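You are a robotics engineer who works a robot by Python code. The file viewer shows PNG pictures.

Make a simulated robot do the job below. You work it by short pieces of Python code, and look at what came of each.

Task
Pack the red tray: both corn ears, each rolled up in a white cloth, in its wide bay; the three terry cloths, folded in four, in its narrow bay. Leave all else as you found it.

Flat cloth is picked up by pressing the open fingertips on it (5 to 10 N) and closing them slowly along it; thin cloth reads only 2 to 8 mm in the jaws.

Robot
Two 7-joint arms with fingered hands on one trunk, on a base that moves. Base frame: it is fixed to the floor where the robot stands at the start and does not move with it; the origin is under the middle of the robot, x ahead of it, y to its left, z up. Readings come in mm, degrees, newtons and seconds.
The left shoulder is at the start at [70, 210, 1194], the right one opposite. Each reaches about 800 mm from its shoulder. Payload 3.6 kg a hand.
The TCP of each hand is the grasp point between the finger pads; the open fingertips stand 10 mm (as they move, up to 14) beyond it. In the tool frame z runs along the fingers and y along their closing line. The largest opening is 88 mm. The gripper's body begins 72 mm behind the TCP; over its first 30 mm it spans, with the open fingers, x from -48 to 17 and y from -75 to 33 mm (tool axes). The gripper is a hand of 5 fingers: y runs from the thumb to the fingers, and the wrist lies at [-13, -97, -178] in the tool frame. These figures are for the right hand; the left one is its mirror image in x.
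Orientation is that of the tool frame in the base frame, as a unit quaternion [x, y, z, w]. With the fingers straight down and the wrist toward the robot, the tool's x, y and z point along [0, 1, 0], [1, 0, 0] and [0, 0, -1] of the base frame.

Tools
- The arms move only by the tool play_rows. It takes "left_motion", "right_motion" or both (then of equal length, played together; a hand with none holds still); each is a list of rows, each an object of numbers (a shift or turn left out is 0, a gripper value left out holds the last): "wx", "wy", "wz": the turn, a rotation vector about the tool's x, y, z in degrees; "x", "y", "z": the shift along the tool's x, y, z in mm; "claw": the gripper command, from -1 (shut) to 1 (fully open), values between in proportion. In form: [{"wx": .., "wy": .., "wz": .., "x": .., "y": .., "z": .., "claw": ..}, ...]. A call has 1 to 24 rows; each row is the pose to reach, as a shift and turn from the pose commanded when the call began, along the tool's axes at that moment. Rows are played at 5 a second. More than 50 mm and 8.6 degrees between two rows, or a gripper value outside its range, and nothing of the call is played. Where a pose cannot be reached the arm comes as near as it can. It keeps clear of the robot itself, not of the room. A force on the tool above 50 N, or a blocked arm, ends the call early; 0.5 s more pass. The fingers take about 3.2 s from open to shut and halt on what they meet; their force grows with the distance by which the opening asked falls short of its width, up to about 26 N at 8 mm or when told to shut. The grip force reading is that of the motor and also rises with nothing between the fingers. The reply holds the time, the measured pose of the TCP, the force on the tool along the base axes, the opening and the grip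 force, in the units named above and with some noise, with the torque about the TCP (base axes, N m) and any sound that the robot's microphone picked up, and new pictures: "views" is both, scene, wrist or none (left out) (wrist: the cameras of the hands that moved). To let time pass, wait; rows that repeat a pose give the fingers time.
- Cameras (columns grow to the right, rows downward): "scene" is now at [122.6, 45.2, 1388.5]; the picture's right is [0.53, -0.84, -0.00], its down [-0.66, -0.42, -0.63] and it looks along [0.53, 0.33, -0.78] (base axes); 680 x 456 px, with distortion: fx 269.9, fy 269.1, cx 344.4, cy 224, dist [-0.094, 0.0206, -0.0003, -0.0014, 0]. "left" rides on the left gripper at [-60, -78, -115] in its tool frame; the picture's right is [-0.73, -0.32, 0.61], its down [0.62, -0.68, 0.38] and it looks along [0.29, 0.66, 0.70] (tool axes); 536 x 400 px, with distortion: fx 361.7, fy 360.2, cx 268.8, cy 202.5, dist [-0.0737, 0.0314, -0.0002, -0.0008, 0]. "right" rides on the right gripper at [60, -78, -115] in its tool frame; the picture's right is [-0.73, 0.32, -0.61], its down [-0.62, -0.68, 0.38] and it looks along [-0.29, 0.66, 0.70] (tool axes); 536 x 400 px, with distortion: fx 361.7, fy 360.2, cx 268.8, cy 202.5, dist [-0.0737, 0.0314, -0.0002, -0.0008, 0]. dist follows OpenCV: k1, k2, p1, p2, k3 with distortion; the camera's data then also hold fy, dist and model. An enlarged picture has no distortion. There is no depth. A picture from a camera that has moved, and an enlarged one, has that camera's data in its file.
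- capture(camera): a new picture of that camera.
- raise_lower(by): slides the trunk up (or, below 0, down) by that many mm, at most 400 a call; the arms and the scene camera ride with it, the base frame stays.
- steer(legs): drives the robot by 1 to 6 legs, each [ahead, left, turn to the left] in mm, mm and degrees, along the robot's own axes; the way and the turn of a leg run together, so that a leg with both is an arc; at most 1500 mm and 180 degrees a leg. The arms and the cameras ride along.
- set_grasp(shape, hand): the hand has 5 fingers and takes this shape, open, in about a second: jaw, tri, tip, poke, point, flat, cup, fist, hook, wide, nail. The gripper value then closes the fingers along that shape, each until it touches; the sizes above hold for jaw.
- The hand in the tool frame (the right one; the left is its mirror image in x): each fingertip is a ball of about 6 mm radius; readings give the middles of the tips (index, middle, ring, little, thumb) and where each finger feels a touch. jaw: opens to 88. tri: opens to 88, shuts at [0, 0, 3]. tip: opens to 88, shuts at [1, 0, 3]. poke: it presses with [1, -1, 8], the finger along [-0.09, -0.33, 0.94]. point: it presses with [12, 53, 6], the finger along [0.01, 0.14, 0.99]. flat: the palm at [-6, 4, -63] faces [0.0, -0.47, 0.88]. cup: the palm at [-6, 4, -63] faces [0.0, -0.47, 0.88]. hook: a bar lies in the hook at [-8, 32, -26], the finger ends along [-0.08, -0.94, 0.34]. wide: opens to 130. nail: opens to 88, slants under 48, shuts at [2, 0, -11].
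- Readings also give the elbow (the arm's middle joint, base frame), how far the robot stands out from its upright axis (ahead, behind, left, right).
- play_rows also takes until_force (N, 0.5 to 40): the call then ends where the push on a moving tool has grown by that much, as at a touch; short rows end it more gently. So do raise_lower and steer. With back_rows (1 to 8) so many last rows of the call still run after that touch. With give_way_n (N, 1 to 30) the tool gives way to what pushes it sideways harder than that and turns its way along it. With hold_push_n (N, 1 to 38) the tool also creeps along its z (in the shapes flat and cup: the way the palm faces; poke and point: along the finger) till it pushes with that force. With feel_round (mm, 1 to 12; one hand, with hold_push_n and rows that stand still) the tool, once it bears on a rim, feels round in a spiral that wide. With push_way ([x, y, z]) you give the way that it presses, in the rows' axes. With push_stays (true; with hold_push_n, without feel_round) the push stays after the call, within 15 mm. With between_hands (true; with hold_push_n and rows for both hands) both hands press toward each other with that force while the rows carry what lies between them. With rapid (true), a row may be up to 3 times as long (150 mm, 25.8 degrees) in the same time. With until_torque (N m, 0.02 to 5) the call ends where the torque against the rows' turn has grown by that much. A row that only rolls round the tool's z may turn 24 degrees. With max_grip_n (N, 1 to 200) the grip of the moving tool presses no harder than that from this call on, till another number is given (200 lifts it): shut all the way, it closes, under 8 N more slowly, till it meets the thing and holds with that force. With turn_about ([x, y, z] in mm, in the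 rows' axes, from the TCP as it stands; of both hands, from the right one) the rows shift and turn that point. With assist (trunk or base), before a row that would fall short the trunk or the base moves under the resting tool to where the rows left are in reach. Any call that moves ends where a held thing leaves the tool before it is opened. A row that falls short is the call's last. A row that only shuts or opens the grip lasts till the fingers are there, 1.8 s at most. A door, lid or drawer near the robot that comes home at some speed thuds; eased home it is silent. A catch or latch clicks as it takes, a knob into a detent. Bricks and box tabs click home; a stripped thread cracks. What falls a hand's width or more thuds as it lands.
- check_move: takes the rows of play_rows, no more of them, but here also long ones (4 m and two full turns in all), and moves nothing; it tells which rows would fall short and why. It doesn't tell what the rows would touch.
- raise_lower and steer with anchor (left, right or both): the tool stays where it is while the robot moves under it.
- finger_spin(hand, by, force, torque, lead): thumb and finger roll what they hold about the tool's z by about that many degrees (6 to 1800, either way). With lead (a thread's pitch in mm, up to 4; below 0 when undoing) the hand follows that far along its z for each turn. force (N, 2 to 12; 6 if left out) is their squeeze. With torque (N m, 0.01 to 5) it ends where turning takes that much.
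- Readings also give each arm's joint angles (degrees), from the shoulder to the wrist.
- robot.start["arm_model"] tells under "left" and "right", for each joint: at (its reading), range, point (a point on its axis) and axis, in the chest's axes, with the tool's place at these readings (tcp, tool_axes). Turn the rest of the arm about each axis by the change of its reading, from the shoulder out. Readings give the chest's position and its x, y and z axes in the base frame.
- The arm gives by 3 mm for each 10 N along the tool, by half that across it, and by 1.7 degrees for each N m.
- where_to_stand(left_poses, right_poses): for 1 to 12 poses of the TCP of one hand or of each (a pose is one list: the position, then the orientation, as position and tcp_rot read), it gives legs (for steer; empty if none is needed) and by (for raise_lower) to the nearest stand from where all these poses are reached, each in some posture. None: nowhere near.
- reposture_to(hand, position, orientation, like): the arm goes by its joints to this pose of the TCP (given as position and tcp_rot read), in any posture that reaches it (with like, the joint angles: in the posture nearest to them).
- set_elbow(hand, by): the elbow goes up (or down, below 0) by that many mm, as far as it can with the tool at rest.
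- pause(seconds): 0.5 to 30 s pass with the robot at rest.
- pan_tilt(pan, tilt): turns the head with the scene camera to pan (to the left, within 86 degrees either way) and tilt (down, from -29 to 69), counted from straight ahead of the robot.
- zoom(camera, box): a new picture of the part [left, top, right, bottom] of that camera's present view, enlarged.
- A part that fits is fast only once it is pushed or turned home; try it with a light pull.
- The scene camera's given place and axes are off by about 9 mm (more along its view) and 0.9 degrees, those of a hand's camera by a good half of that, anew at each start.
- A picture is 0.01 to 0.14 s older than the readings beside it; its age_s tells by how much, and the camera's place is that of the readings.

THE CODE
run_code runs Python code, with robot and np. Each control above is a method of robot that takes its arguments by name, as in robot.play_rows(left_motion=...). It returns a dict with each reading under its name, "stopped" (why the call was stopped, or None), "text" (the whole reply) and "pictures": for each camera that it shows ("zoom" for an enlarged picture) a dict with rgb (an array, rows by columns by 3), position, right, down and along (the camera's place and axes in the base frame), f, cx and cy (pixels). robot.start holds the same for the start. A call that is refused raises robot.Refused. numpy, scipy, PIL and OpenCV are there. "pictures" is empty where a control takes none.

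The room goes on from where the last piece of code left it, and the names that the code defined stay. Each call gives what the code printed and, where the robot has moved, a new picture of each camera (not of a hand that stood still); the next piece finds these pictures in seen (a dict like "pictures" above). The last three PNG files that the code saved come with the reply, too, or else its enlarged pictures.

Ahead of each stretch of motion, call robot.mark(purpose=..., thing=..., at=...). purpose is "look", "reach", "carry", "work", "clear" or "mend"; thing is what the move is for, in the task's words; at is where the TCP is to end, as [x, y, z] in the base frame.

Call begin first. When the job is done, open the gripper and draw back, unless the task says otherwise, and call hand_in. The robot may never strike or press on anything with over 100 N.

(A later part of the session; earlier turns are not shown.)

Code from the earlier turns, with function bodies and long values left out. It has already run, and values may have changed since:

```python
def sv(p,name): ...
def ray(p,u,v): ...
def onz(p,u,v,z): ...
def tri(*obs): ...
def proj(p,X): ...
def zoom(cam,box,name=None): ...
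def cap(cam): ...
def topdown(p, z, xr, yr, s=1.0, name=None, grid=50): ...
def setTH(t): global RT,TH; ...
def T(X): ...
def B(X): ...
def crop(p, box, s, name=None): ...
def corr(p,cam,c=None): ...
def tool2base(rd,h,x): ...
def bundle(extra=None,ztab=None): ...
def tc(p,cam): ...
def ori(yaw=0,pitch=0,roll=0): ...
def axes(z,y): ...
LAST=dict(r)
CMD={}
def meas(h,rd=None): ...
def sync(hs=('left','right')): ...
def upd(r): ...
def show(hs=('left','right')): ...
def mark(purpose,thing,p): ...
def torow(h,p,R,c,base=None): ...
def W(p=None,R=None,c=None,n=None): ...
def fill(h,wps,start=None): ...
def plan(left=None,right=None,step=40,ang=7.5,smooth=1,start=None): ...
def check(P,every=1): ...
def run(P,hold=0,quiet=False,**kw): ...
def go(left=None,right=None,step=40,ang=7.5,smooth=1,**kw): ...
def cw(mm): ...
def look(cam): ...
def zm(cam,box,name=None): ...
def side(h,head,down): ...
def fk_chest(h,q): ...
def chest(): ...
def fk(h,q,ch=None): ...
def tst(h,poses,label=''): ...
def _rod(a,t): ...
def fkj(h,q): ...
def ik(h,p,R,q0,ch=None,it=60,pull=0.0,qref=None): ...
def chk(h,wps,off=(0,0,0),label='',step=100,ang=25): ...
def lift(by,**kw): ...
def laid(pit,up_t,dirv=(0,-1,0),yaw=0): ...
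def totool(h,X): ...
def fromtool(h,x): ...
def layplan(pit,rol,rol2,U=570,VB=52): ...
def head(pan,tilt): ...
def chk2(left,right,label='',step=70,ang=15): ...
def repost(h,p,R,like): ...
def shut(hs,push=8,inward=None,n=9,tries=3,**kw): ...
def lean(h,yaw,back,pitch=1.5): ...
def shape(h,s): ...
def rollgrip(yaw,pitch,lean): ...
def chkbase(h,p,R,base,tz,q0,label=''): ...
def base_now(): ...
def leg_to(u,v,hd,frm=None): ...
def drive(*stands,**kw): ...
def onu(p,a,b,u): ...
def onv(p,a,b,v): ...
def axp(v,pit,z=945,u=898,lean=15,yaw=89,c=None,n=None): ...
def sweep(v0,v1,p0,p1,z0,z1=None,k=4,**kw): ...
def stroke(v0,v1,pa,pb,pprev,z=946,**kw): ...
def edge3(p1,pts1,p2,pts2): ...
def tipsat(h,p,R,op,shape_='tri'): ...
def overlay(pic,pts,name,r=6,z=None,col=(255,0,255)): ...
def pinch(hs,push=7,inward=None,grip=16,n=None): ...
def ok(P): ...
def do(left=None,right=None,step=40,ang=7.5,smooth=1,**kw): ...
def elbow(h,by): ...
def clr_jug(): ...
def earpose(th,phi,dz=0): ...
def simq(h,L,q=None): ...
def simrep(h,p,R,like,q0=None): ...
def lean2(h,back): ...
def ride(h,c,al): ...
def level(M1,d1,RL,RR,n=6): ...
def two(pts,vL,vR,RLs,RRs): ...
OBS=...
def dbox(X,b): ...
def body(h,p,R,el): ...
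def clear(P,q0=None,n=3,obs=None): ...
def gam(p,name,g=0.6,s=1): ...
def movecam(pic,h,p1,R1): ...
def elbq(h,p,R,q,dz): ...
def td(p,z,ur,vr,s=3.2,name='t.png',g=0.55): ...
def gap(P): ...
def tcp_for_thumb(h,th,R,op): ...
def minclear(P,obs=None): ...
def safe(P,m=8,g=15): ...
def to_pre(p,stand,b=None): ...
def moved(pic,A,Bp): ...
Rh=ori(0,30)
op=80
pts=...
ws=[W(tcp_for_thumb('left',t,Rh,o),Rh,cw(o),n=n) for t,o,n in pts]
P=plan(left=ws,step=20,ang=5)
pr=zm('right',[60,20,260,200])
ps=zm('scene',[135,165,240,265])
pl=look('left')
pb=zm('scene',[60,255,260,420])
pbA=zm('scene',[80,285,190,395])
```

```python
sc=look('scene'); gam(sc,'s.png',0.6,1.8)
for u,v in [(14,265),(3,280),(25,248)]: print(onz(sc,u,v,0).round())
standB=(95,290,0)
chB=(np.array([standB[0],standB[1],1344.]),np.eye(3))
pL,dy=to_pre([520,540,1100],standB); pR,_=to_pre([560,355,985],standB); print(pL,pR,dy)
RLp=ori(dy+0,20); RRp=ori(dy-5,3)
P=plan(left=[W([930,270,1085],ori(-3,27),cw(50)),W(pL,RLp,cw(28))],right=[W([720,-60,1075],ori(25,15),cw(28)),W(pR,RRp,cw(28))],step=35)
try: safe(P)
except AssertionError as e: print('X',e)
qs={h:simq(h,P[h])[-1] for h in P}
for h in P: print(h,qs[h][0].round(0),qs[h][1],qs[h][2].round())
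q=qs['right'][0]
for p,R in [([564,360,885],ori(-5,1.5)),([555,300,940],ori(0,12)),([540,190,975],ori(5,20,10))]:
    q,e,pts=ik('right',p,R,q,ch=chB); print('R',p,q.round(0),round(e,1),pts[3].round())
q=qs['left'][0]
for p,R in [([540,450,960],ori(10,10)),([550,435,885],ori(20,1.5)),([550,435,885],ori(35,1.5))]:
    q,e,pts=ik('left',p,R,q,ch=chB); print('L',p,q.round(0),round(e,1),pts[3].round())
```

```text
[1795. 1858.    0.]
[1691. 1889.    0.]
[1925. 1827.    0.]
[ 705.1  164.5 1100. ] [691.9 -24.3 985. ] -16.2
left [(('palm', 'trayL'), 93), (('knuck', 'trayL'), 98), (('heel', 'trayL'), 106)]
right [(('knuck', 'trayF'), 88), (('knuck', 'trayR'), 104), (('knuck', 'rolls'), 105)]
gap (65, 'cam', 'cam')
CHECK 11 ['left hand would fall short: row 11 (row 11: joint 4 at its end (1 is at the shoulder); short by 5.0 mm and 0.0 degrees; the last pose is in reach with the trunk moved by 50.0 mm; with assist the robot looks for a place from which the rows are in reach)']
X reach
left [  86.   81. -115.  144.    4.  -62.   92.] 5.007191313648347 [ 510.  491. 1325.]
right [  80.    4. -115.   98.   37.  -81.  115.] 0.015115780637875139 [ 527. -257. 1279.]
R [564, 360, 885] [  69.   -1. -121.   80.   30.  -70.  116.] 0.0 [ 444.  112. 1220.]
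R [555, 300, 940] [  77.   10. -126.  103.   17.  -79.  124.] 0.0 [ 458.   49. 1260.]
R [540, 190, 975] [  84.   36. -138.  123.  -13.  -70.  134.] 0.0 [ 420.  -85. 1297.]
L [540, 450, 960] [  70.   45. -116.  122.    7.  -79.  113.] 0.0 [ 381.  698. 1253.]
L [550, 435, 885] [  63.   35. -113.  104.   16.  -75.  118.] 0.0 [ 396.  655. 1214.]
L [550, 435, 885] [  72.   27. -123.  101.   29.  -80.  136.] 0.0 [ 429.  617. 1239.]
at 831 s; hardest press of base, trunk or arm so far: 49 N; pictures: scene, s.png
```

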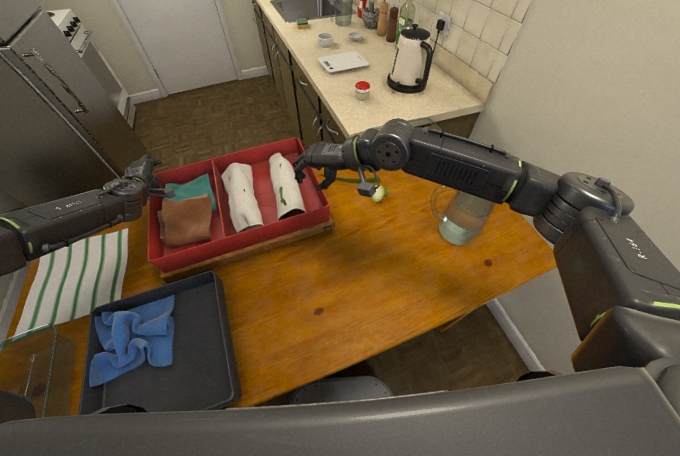

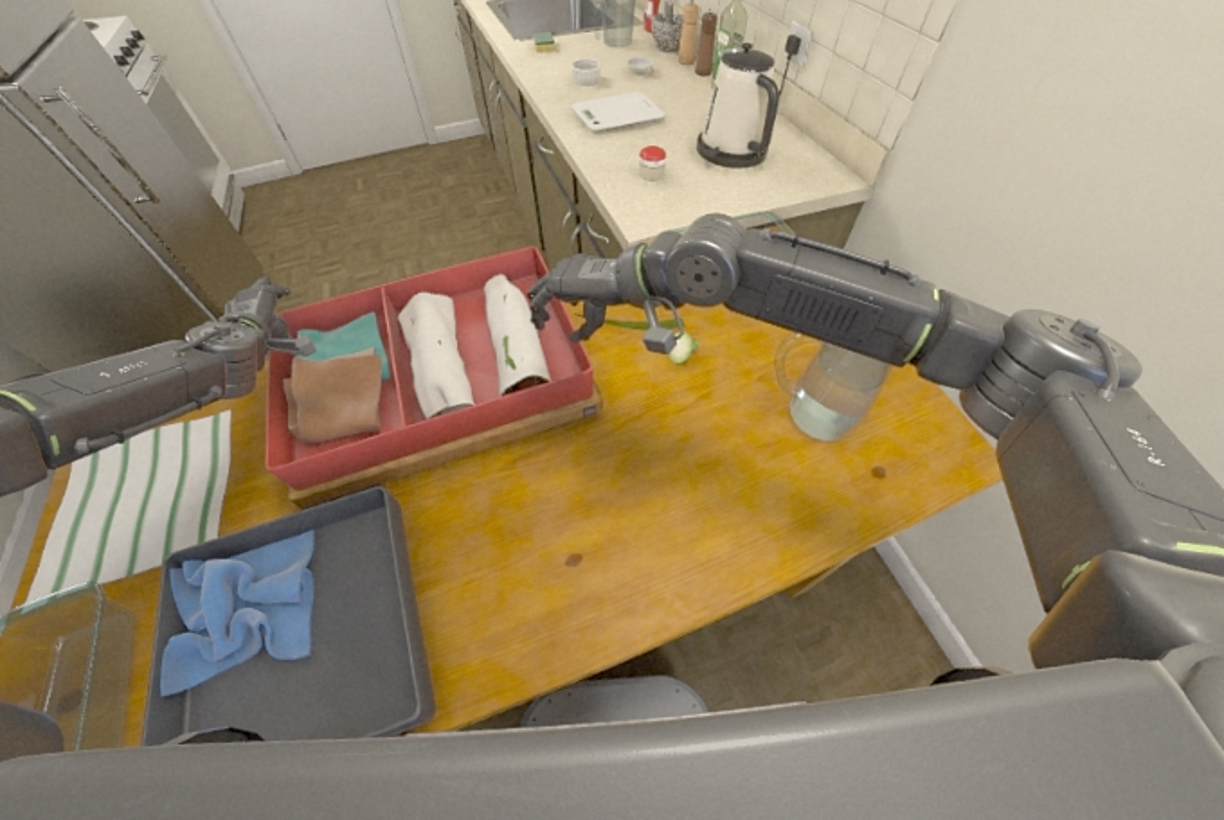

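```python
print(onz(sc,11,311,0).round(),onz(sc,2,335,0).round())
standB=(55,310,0)
chB=(np.array([standB[0],standB[1],1344.]),np.eye(3))
pL,dy=to_pre([540,550,1050],standB); pR,_=to_pre([553,355,968],standB); print(pL,pR,dy)
RLp=ori(dy+0,18); RRp=ori(dy-2,8)
P=plan(left=[W([900,255,1085],ori(-3,27),cw(50)),W([800,180,1080],ori(-10,22),cw(34)),W(pL,RLp,cw(28))],right=[W([725,-65,1080],ori(32,18),cw(28)),W([712,-52,1030],ori(8,13),cw(28)),W(pR,RRp,cw(28))],step=35)
try: safe(P)
except AssertionError as e: print('X',e)
qs={h:simq(h,P[h])[-1] for h in P}
for h in P: print(h,qs[h][0].round(0),qs[h][1],qs[h][2].round())
q=qs['right'][0]
for p,R in [([564,360,885],ori(-5,1.5)),([555,300,940],ori(0,12)),([540,190,975],ori(5,20,10))]:
    q,e,pts=ik('right',p,R,q,ch=chB); print('R',p,q.round(0),round(e,1),pts[3].round())
q=qs['left'][0]
for p,R in [([540,450,960],ori(10,10)),([550,435,885],ori(20,1.5)),([550,435,885],ori(35,1.5))]:
    q,e,pts=ik('left',p,R,q,ch=chB); print('L',p,q.round(0),round(e,1),pts[3].round())
```

```text
[1433. 1766.    0.] [1287. 1765.    0.]
[ 760.   138.2 1050. ] [718.  -52.7 968. ] -16.2
left [(('palm', 'trayL'), 96), (('knuck', 'trayL'), 100), (('heel', 'trayL'), 108)]
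right [(('knuck', 'trayF'), 60), (('knuck', 'trayR'), 68), (('knuck', 'rolls'), 77)]
gap (44, 'cam', 'cam')
left [  85.   67. -119.  129.    4.  -59.   99.] 0.0002751969371030275 [ 566.  448. 1318.]
right [  67.   11. -103.   95.   19.  -81.  102.] 0.005246537332419276 [ 495. -287. 1216.]
R [564, 360, 885] [  60.    5. -104.   75.   22.  -69.  100.] 0.0 [ 386.  102. 1183.]
R [555, 300, 940] [  65.   20. -108.   99.   10.  -75.  105.] 0.0 [ 390.   21. 1211.]
R [540, 190, 975] [  67.   48. -113.  117.  -12.  -57.  113.] 0.0 [ 326. -112. 1248.]
L [540, 450, 960] [  73.   39. -115.  114.   12.  -76.  112.] 0.0 [ 364.  693. 1258.]
L [550, 435, 885] [  66.   29. -113.   95.   21.  -71.  116.] 0.0 [ 375.  646. 1218.]
L [550, 435, 885] [  64.   25. -109.   91.   27.  -81.  124.] 0.0 [ 378.  627. 1207.]
at 831 s; hardest press of base, trunk or arm so far: 49 N; pictures: scene
```

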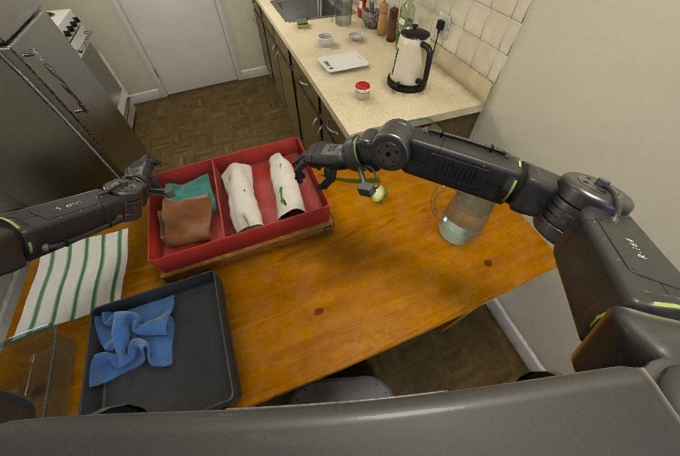

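```python
pR,_=to_pre([546,352,968],standB); RRp=ori(dy+2,8)
P=plan(left=[W([900,255,1085],ori(-3,27),cw(50)),W([800,180,1080],ori(-10,22),cw(34)),W(pL,RLp,cw(28))],right=[W([722,-68,1080],ori(32,18),cw(28)),W([706,-56,1030],ori(10,13),cw(28)),W(pR,RRp,cw(28))],step=35)
safe(P)
mark('reach','blue terry cloth',[564,360,885])
run(P,quiet=True)
drive(standB); show()
ps=zm('scene',[200,170,380,310]); gam(ps,'s.png',0.6,1.5)
pr=look('right'); gam(pr,'r.png',0.6,1.4)
td(pr,877,(500,660),(300,460),s=4.5)
```

```text
left [(('palm', 'trayL'), 95), (('knuck', 'trayL'), 99), (('heel', 'trayL'), 107)]
right [(('knuck', 'trayF'), 65), (('knuck', 'trayR'), 72), (('knuck', 'rolls'), 82)]
gap (48, 'cam', 'cam')
left joints allow a turn about the tool's z of: [50.0, -60.0] / right joints allow a turn about the tool's z of: [0.0, -80.0] / hardest press of base, trunk or arm so far: 49 N / stops so far: 1
base [ 53.  316.7  -0.8] None
['hardest press of base, trunk or arm so far: 49 N', 'stops so far: 1']
left: p=[ 546.   550.9 1049.2] z=[0.31, -0.0, -0.95] y=[0.95, -0.01, 0.31] F=[ 0.4 -1.3  0.4] w=25.4 gf=0.0 q=[85.8, 67.2, -119.2, 128.8, 3.8, -58.6, 98.8] elbow=[ 271.4  795.4 1319. ]
right: p=[549.5 351.7 967.1] z=[0.14, 0.0, -0.99] y=[0.99, 0.03, 0.14] F=[ 1.5 -1.2 -1.4] w=28.8 gf=0.0 q=[62.0, 14.4, -98.3, 98.1, 14.8, -80.0, 94.6] elbow=[ 389.    51.9 1197. ]
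t 837.2 stopped None trunk z 1343.4
at 837 s; hardest press of base, trunk or arm so far: 49 N; pictures: scene, right, left, s.png, r.png, t.png
```

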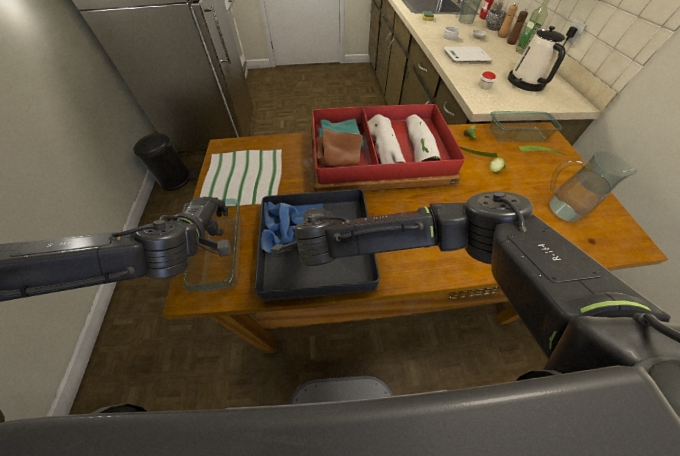

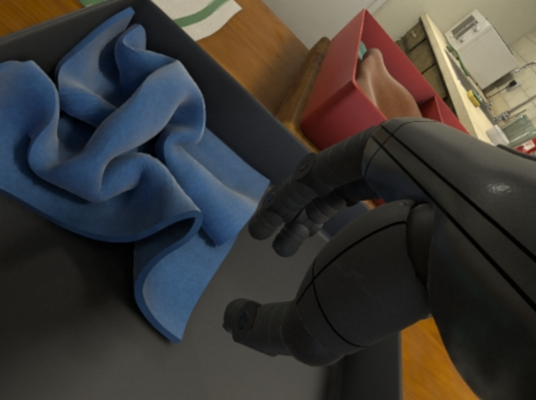

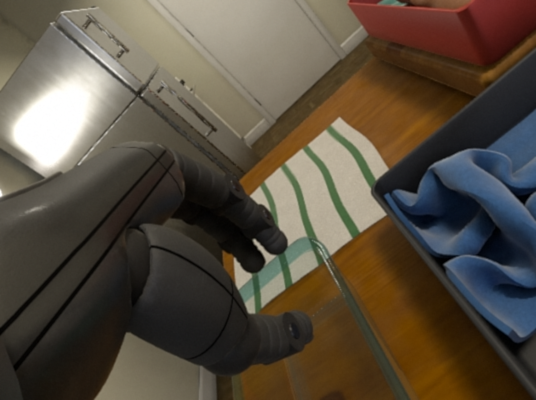

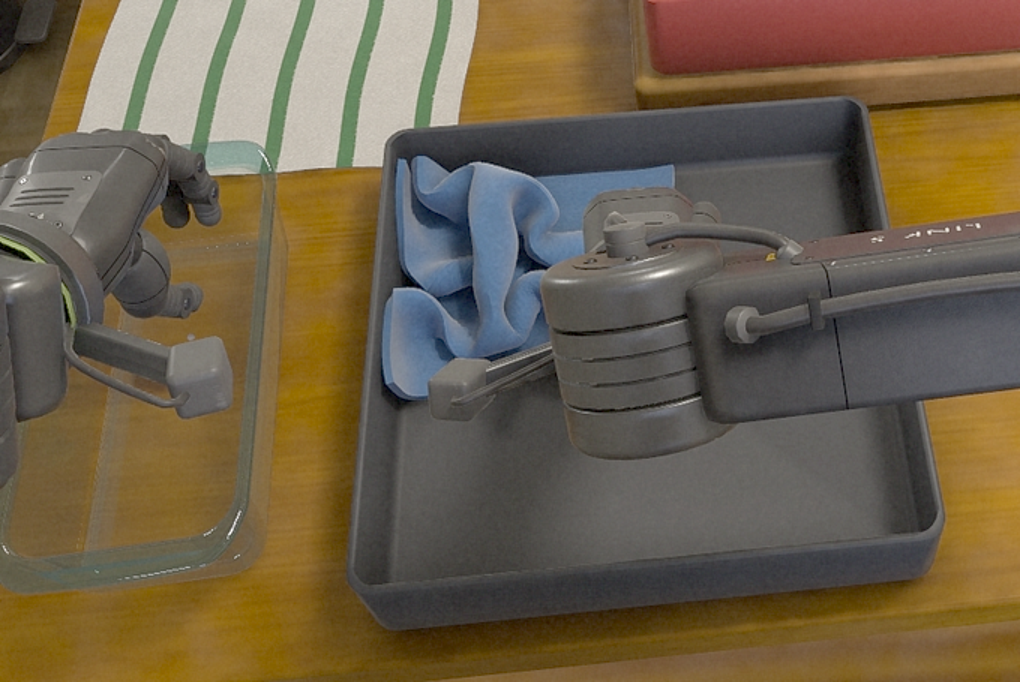

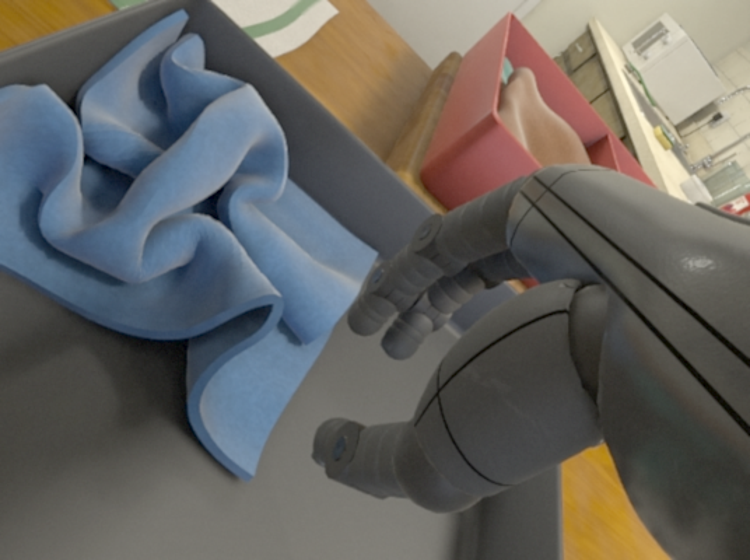

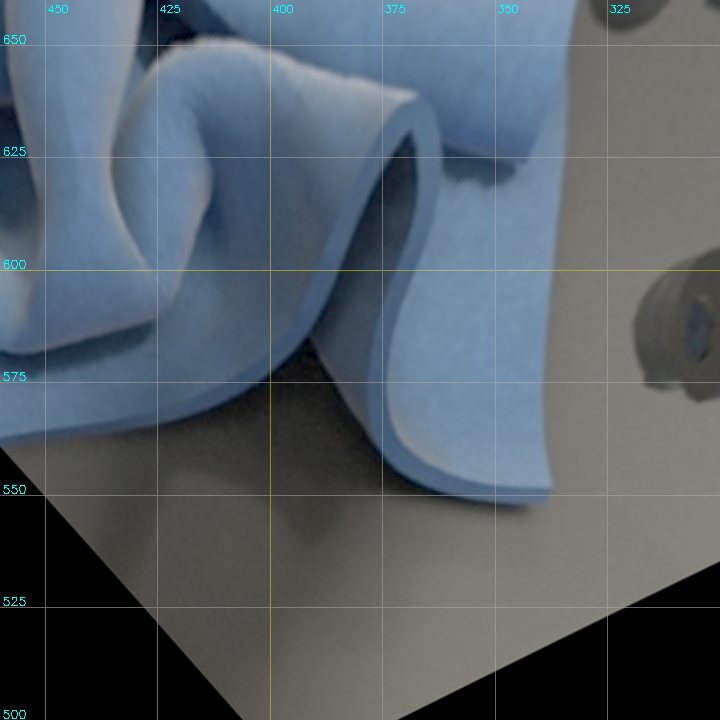

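```python
print('NR bottom',tri((pbA,992/2,625/2),(pr,249/1.4,481/1.4)))
print('NR top',tri((pbA,985/2,611/2),(pr,255/1.4,470/1.4)))
print('arch top',tri((pbA,778/2,475/2),(pr,278/1.4,296/1.4)))
print('edge',edge3(pr,[(230/1.4,462/1.4),(208/1.4,440/1.4),(195/1.4,410/1.4),(205/1.4,375/1.4)],pbA,[(990/2,618/2),(930/2,632/2),(865/2,636/2),(825/2,618/2),(800/2,570/2),(808/2,520/2),(795/2,485/2)]))
print('pleat',tri((pbA,968/2,385/2),(pr,305/1.4,345/1.4)))
for u,v in [(262,450),(285,405),(305,375)]: print([onz(pr,u/1.4,v/1.4,z).round() for z in (876,881)])
z1=zm('right',[110,230,250,370]); gam(z1,'r.png',0.55,1.8)
```

```text
NR bottom (array([542.8, 340. , 883.3]), [2.8, 2.8])
NR top (array([546.6, 340.7, 885.9]), [2.8, 2.8])
arch top (array([591.5, 377.2, 923.8]), [2.0, 2.0])
edge [(array([542.4, 354.1, 894.7]), 0.1), (array([546. , 364.6, 891.9]), 0.0), (array([552.2, 374.8, 892.7]), 0.0), (array([562.8, 380. , 898.7]), 0.0)]
pleat (array([613.4, 346.1, 886.3]), [1.6, 1.6])
[array([564., 338., 876.]), array([561., 340., 881.])]
[array([588., 338., 876.]), array([585., 340., 881.])]
[array([609., 336., 876.]), array([605., 338., 881.])]
at 837 s; hardest press of base, trunk or arm so far: 49 N; pictures: r.png
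```

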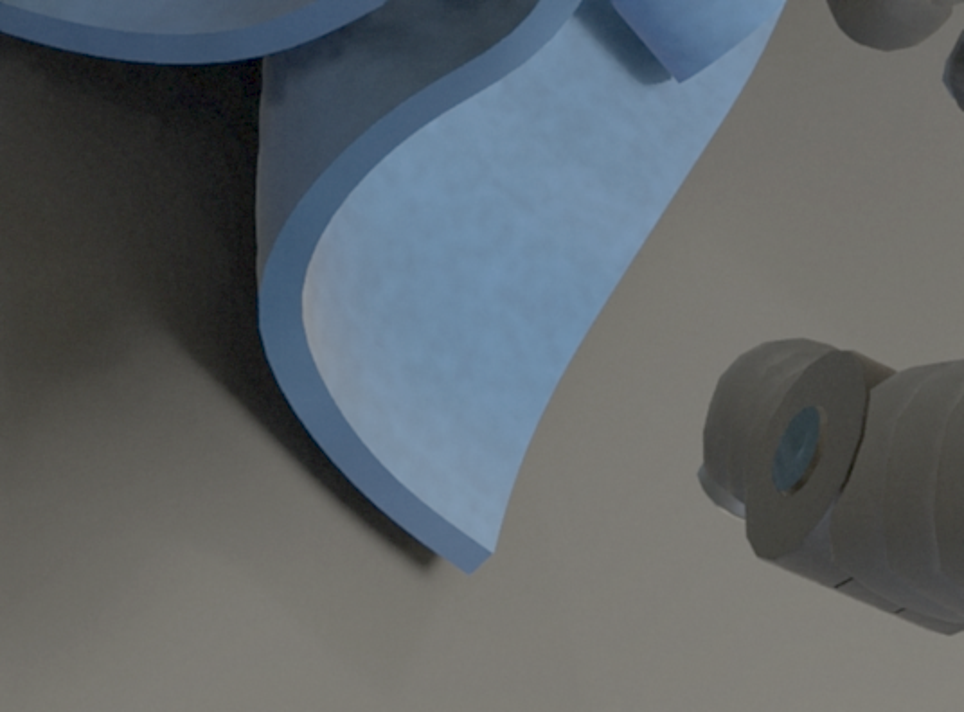

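```python
OBS2=dict(OBS); OBS2.pop('bin')
OBS2.update(binF=((420,432),(203,503),(860,928)),binB=((712,724),(203,503),(860,928)),binL=((420,724),(494,505),(860,928)),binR=((420,724),(200,212),(860,928)))
OBS_T=OBS; OBS=OBS2
Rq=ori(0,1.5); pq=np.array([572,355,897.])
P=plan(right=[W([566,354,925],ori(1,4)),W(pq,Rq,n=3)],step=20)
safe(P); print(simq('right',P['right'])[-1][0].round(0))
run(P,hold=1,quiet=True)
pr2=look('right'); gam(pr2,'r.png',0.55,1.6)
print(tipsat('right',*meas('right'),LAST['right_grip_width'])); show(('right',))
td(pr2,881,(520,620),(320,400),s=8)
```

```text
right [(('knuck', 'table'), 70), (('cam', 'binF'), 77), (('palm', 'table'), 78)]
gap (58, 'cam', 'cam')
[ 58.   9. -99.  79.  19. -68.  91.]
right joints allow a turn about the tool's z of: [60.0, -60.0] / hardest press of base, trunk or arm so far: 49 N / stops so far: 1
[[592.1 361.3 894.1]
 [592.1 346.9 894.1]
 [550.9 354.9 893.4]]
right: p=[571.4 354.9 896.9] z=[0.03, -0.0, -1.0] y=[1.0, 0.0, 0.03] F=[ 2.2 -1.1 -0.9] w=28.8 gf=0.0 q=[57.7, 9.0, -98.5, 79.2, 18.8, -68.3, 91.2] elbow=[ 380.6   81.3 1176. ]
t 839.1 stopped None trunk z 1343.8
at 839 s; hardest press of base, trunk or arm so far: 49 N; pictures: scene, right, r.png, t.png
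```

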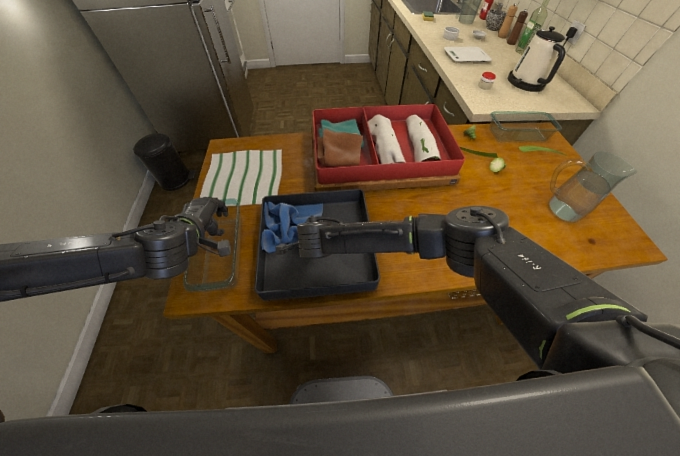

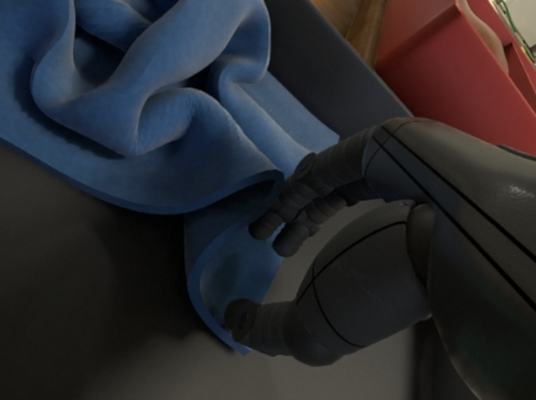

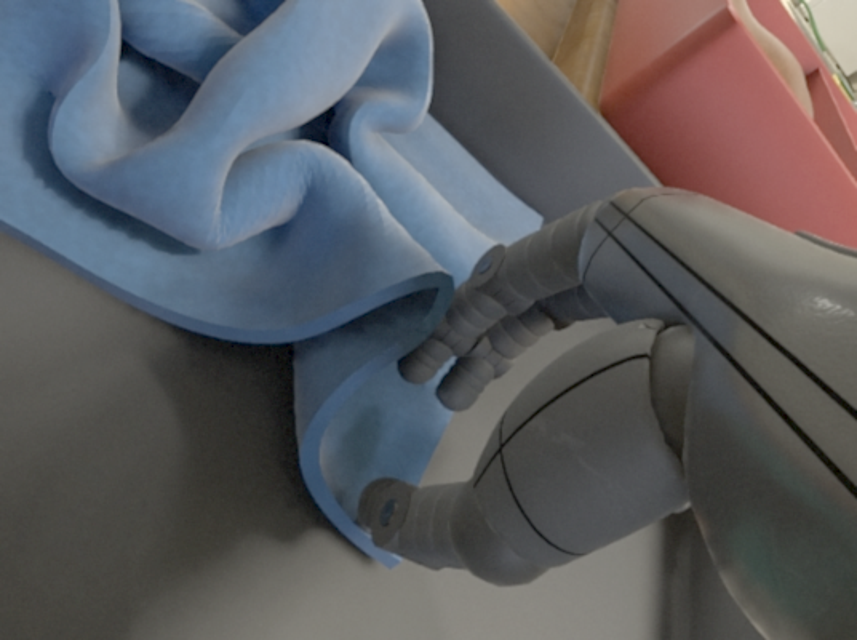

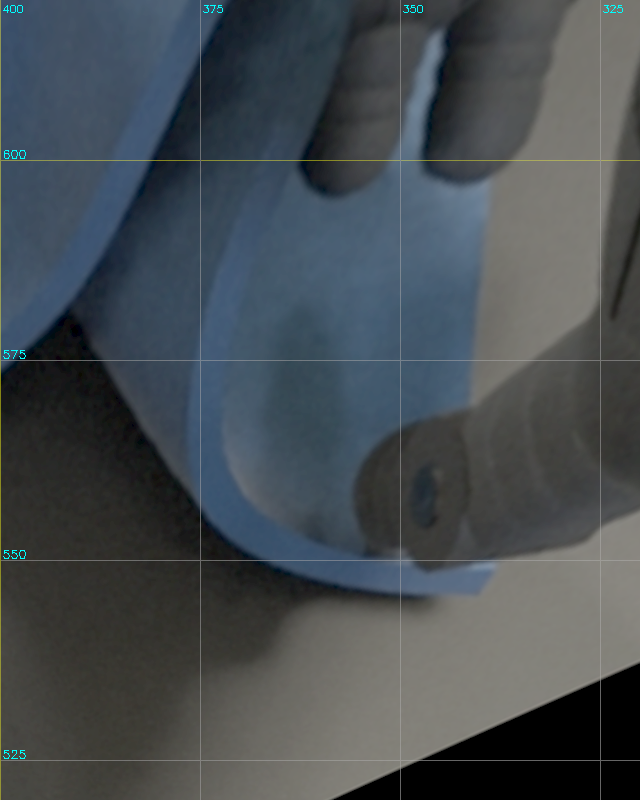

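```python
go(right=[W([573.5,356,890],Rq,n=2)],quiet=True)
pinch(('right',),push=7,grip=16)
print([l for l in LAST['text'].split('\n') if 'right_fingertips' in l])
z1=zm('right',[150,190,330,370]); gam(z1,'r0.png',0.5,1.3)
p0=CMD['right'][0]
mark('work','blue terry cloth',[545,190,975])
P=plan(right=[W(p0+[0,-2,14],Rq,n=2),W(p0+[-4,-22,40],ori(0,6),n=3)],step=15)
safe(P); run(P,hold=1)
print([l for l in LAST['text'].split('\n') if 'right_fingertips' in l])
pr=look('right'); gam(pr,'r.png',0.55,1.6)
```

```text
right joints allow a turn about the tool's z of: [60.0, -60.0] / hardest press of base, trunk or arm so far: 49 N / stops so far: 1
right resync 3.4 0.1
left_mean force: [0.8, -1.68, 0.61] / right_mean force: [1.89, -1.04, 5.53] / right joints allow a turn about the tool's z of: [60.0, -60.0] / hardest press of base, trunk or arm so far: 49 N / stops so far: 1
touch [('right', np.float64(886.9), 11.2)]
shut: None [('right', 0.0, 16.2)]
right: p=[573.2 356.2 887.2] z=[0.03, -0.0, -1.0] y=[1.0, 0.0, 0.03] F=[ 1.5 -2.3  6.8] w=0.0 gf=16.2 q=[56.5, 8.0, -98.3, 76.3, 17.9, -66.6, 90.8] elbow=[ 377.1   87.4 1170. ]
t 844.7 stopped None trunk z 1343.8
['right_fingertips: [[11.3, 2.0, 3.0], [-6.7, 2.5, 2.3], [-21.6, -4.3, -54.3], [-30.3, -5.1, -58.7], [2.1, -8.0, 2.8]]']
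right [(('knuck', 'table'), 67), (('palm', 'table'), 75), (('cam', 'binF'), 75)]
gap (90, 'cam', 'cam')
right joints allow a turn about the tool's z of: [80.0, -70.0] / hardest press of base, trunk or arm so far: 49 N / stops so far: 1
right: p=[569.4 334.1 923.7] z=[0.11, -0.0, -0.99] y=[0.99, 0.0, 0.11] F=[ 2.2 -1.2 -0.9] w=0.0 gf=16.2 q=[58.2, 14.7, -97.6, 89.1, 13.6, -72.5, 93.1] elbow=[ 379.3   50.5 1180. ]
t 846.4 stopped None trunk z 1343.7
['right_fingertips: [[10.7, 3.7, 2.5], [-6.7, 2.5, 2.3], [-21.6, -4.3, -54.3], [-30.3, -5.1, -58.7], [2.1, -8.0, 2.8]]']
at 846 s; hardest press of base, trunk or arm so far: 49 N; pictures: scene, right, r0.png, r.png
```

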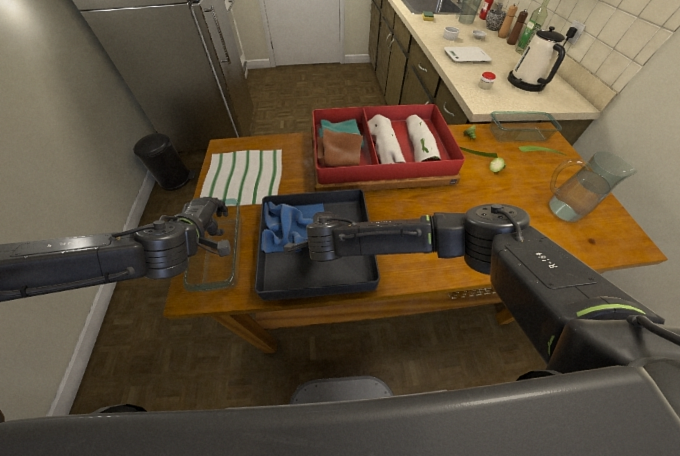

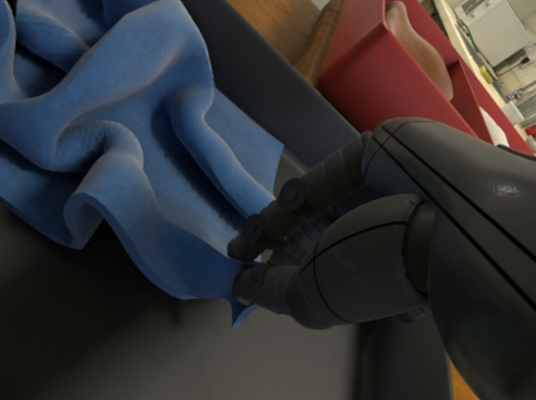

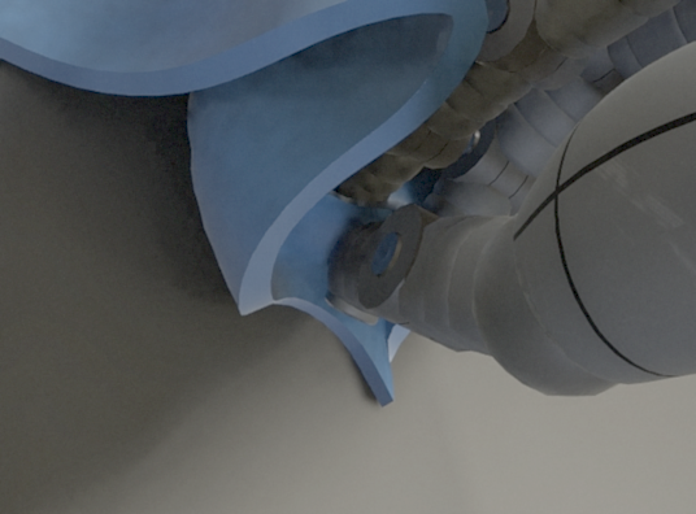

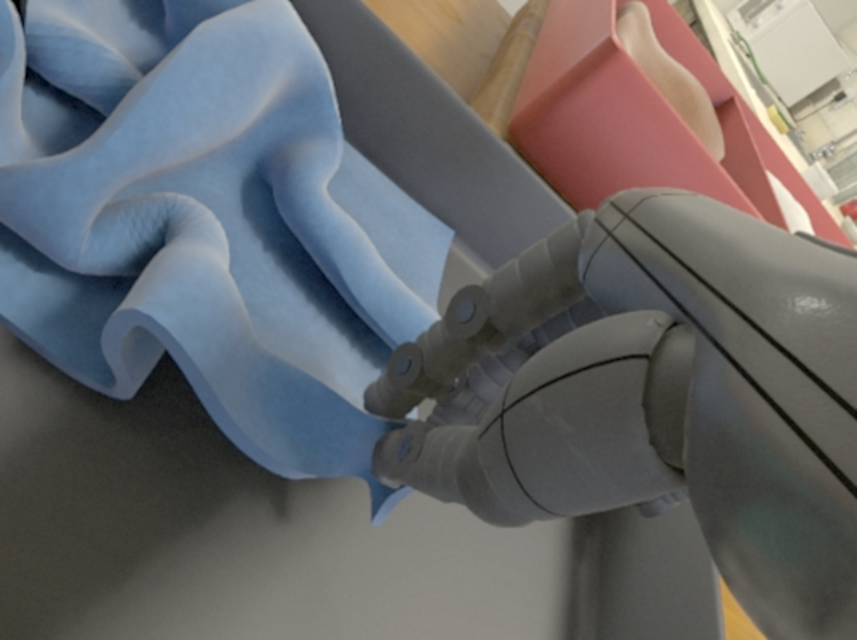

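```python
P=plan(right=[W([555,285,936],ori(3,10)),W([535,230,952],ori(8,13)),W([518,180,962],ori(10,15))],step=14)
safe(P); run(P,hold=2)
ps=zm('scene',[240,175,400,305]); gam(ps,'s.png',0.6,1.7)
pl=look('left'); gam(pl,'l.png',0.6,1.4)
pr=look('right'); gam(pr,'r.png',0.6,1.4)
```

```text
right [(('knuck', 'binR'), 57), (('palm', 'binR'), 62), (('palm', 'binF'), 82)]
gap (97, 'cam', 'cam')
left_mean force: [0.86, -1.31, 0.27] / right_mean force: [2.49, -0.62, -0.89] / right joints allow a turn about the tool's z of: [20.0, -330.0] / hardest press of base, trunk or arm so far: 49 N / stops so far: 1
right: p=[517.6 179.7 957.9] z=[0.26, 0.05, -0.97] y=[0.95, 0.16, 0.26] F=[ 2.  -1.5 -1.2] w=0.0 gf=16.1 q=[60.4, 49.7, -105.7, 119.5, -5.5, -61.2, 96.0] elbow=[ 308.6 -114.6 1227. ]
t 849.4 stopped None trunk z 1342.6
at 849 s; hardest press of base, trunk or arm so far: 49 N; pictures: scene, right, s.png, l.png, r.png
```

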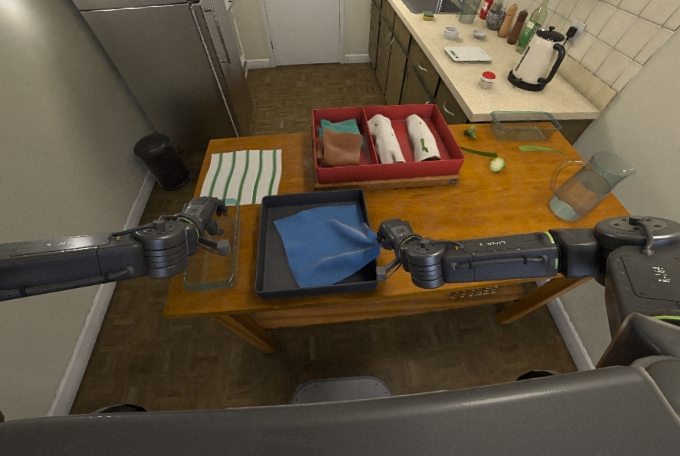

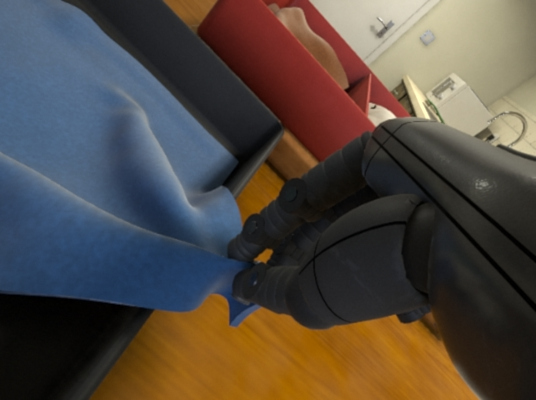

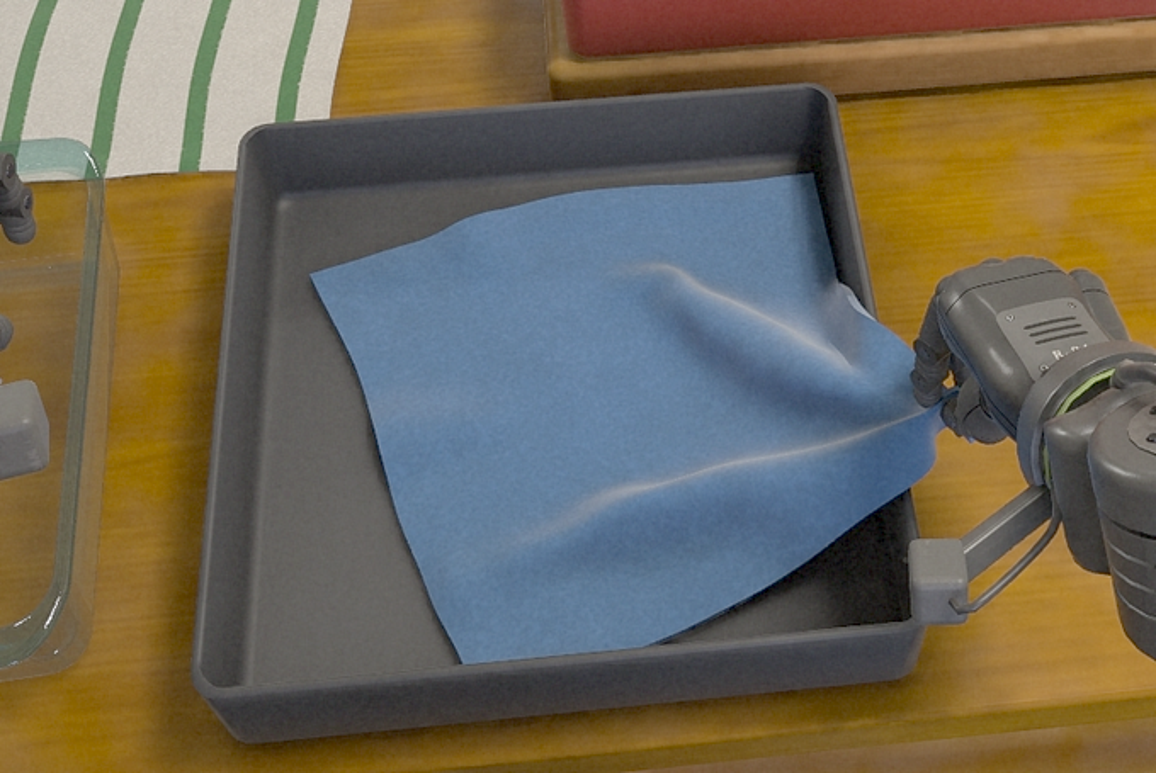

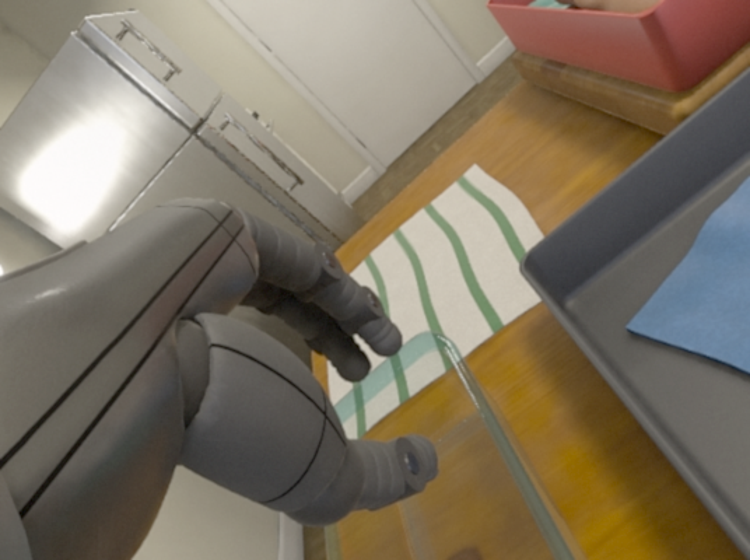

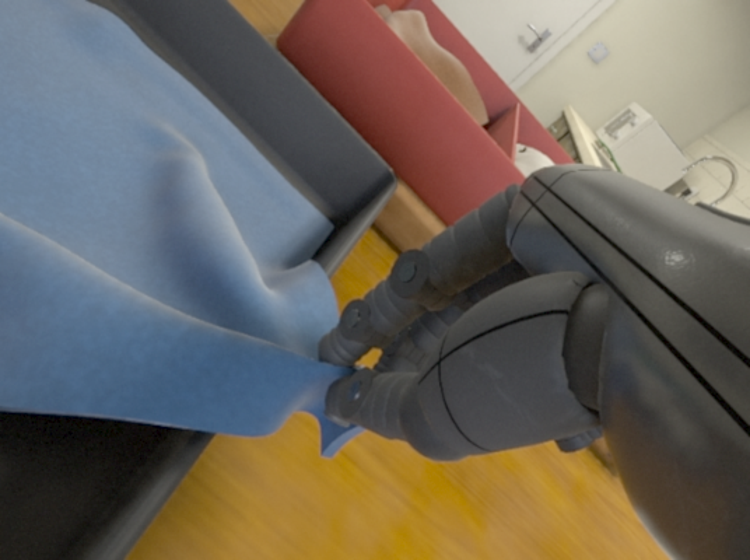

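```python
td(ps,876,(400,730),(170,520),s=2.8)
for u,v in [(462,662),(430,600),(400,520),(378,440),(311,275),(650,643),(720,612),(800,565)]: print(onz(ps,u/1.7,v/1.7,876).round())
print('rim',[onz(ps,u/1.7,v/1.7,928).round() for u,v in [(230,686),(560,652),(900,622)]])
```

```text
[447. 399. 876.]
[478. 413. 876.]
[518. 428. 876.]
[561. 440. 876.]
[660. 478. 876.]
[450. 317. 876.]
[461. 285. 876.]
[481. 247. 876.]
rim [array([424., 483., 928.]), array([428., 352., 928.]), array([429., 214., 928.])]
at 849 s; hardest press of base, trunk or arm so far: 49 N; pictures: t.png
```

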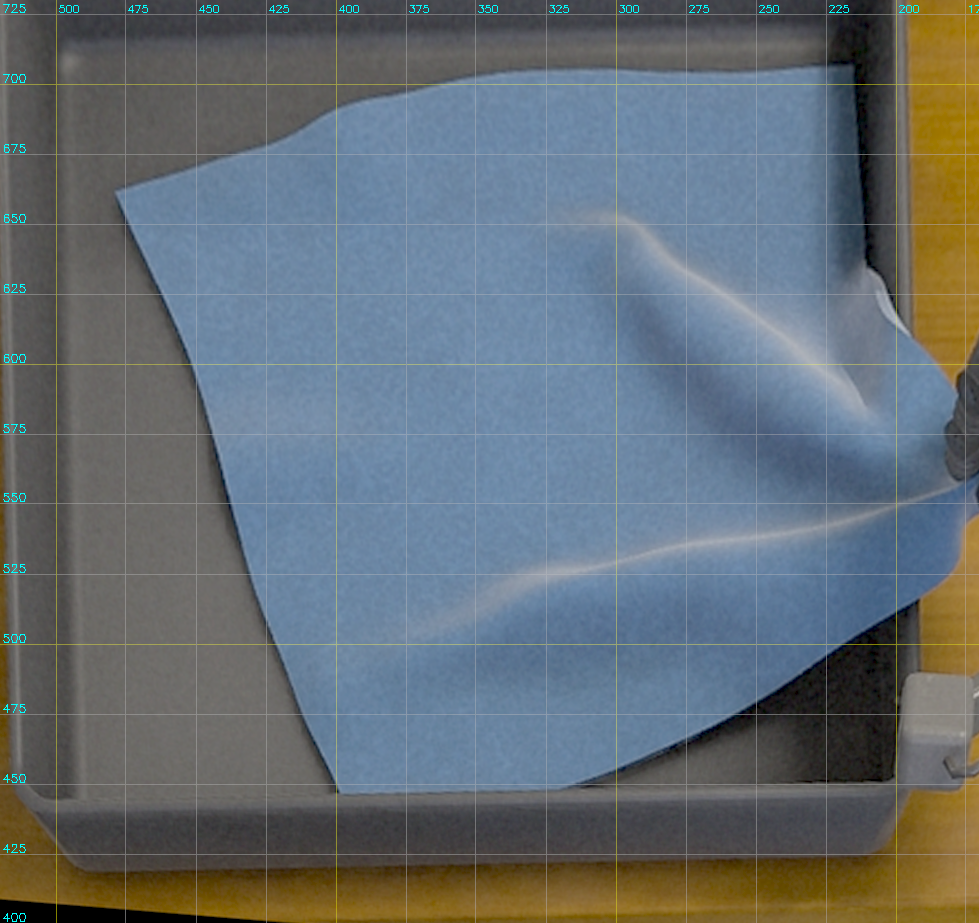

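```python
Rs=ori(20,1.5); hd=np.array([np.cos(np.radians(20)),np.sin(np.radians(20)),0])
p1=np.array([484,391,891.])
P=plan(left=[W([510,460,1000],ori(10,10)),W([488,400,935],ori(19,3)),W(p1,Rs,n=3)],step=28)
safe(P); print([s[0].round(0) for s in simq('left',P['left'])][::3],simq('left',P['left'])[-1][0].round(0))
```

```text
left [(('palm', 'binF'), 16), (('knuck', 'binF'), 29), (('heel', 'binF'), 46)]
gap (39, 'cam', 'cam')
[array([  84.,   62., -119.,  129.,    6.,  -65.,  102.]), array([  81.,   44., -120.,  126.,   14.,  -81.,  115.]), array([  86.,   22., -133.,  117.,   28.,  -81.,  137.]), array([  79.,   17., -132.,  108.,   29.,  -79.,  139.])] [  77.   16. -132.  106.   29.  -79.  139.]
at 849 s; hardest press of base, trunk or arm so far: 49 N; pictures: scene
```

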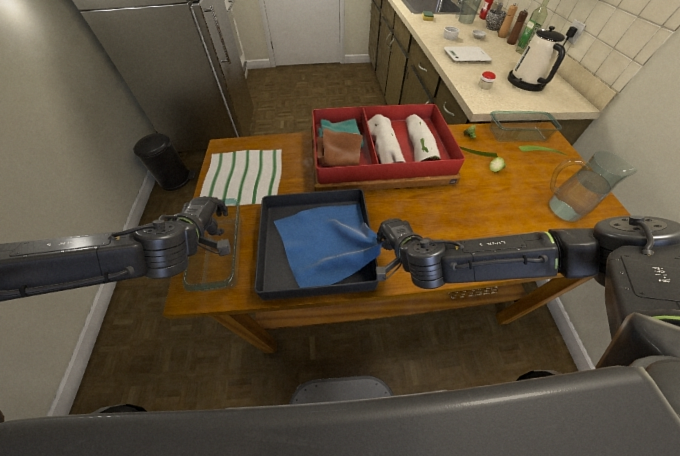

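```python
Rs=ori(8,1.5); p1=np.array([488,393,891.])
P=plan(left=[W([512,460,1000],ori(2,12)),W([492,402,935],ori(6,5)),W(p1,Rs,n=3)],step=28)
safe(P); print([s[0].round(0) for s in simq('left',P['left'])][::3])
mark('mend','blue terry cloth',p1+55*hd)
run(P,quiet=True)
go(left=[W(n=3)],hold_push_n=3,quiet=True); print(meas('left')[0],LAST['left_ft_force'])
p1=CMD['left'][0]
go(left=[W(p1+55*hd,CMD['left'][1])],step=9,hold_push_n=3,smooth=0)
p2=CMD['left'][0]
go(left=[W(p2+[0,0,14],Rs,n=2),W(p2-35*hd+[0,0,22],ori(11,1.5),n=3)],hold=1)
pl=look('left'); gam(pl,'l.png',0.55,1.4)
ps=zm('scene',[240,175,400,305]); gam(ps,'s.png',0.6,1.4)
td(pl,876,(420,580),(310,470),s=4.5)
```

```text
left [(('palm', 'binF'), 19), (('knuck', 'binF'), 39), (('heel', 'binF'), 46)]
gap (53, 'cam', 'cam')
[array([  84.,   63., -119.,  129.,    4.,  -63.,  101.]), array([  78.,   49., -118.,  127.,    7.,  -75.,  108.]), array([  71.,   36., -116.,  119.,   12.,  -80.,  112.]), array([  66.,   30., -116.,  110.,   14.,  -78.,  115.])]
left joints allow a turn about the tool's z of: [360.0, -60.0] / hardest press of base, trunk or arm so far: 49 N / stops so far: 1
left resync 2.0 0.3
left_mean force: [-0.15, -0.39, 0.47] / right_mean force: [2.16, -0.11, -0.84] / left joints allow a turn about the tool's z of: [360.0, -60.0] / hardest press of base, trunk or arm so far: 49 N / stops so far: 1
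[487.6 393.3 889.1] [-0.4, 0.0, 1.4]
left resync 0.5 0.4
left joints allow a turn about the tool's z of: [190.0, -100.0] / hardest press of base, trunk or arm so far: 49 N / stops so far: 1
left: p=[539.2 412.1 888.6] z=[0.02, 0.0, -1.0] y=[0.99, 0.14, 0.02] F=[-0.8 -1.5  1.7] w=28.0 gf=0.0 q=[64.6, 30.6, -111.9, 99.7, 17.1, -68.5, 108.4] elbow=[ 375.6  654.4 1215. ]
t 855.5 stopped None trunk z 1344.0
left joints allow a turn about the tool's z of: [90.0, -70.0] / hardest press of base, trunk or arm so far: 49 N / stops so far: 1
left: p=[506.4 400.8 909.5] z=[0.03, 0.01, -1.0] y=[0.98, 0.19, 0.03] F=[-0.2 -0.1 -0.2] w=26.9 gf=0.1 q=[64.8, 30.8, -111.7, 108.4, 16.7, -78.2, 112.7] elbow=[ 374.8  655.7 1215. ]
t 857.1 stopped None trunk z 1343.0
at 857 s; hardest press of base, trunk or arm so far: 49 N; pictures: scene, left, l.png, s.png, t.png
```

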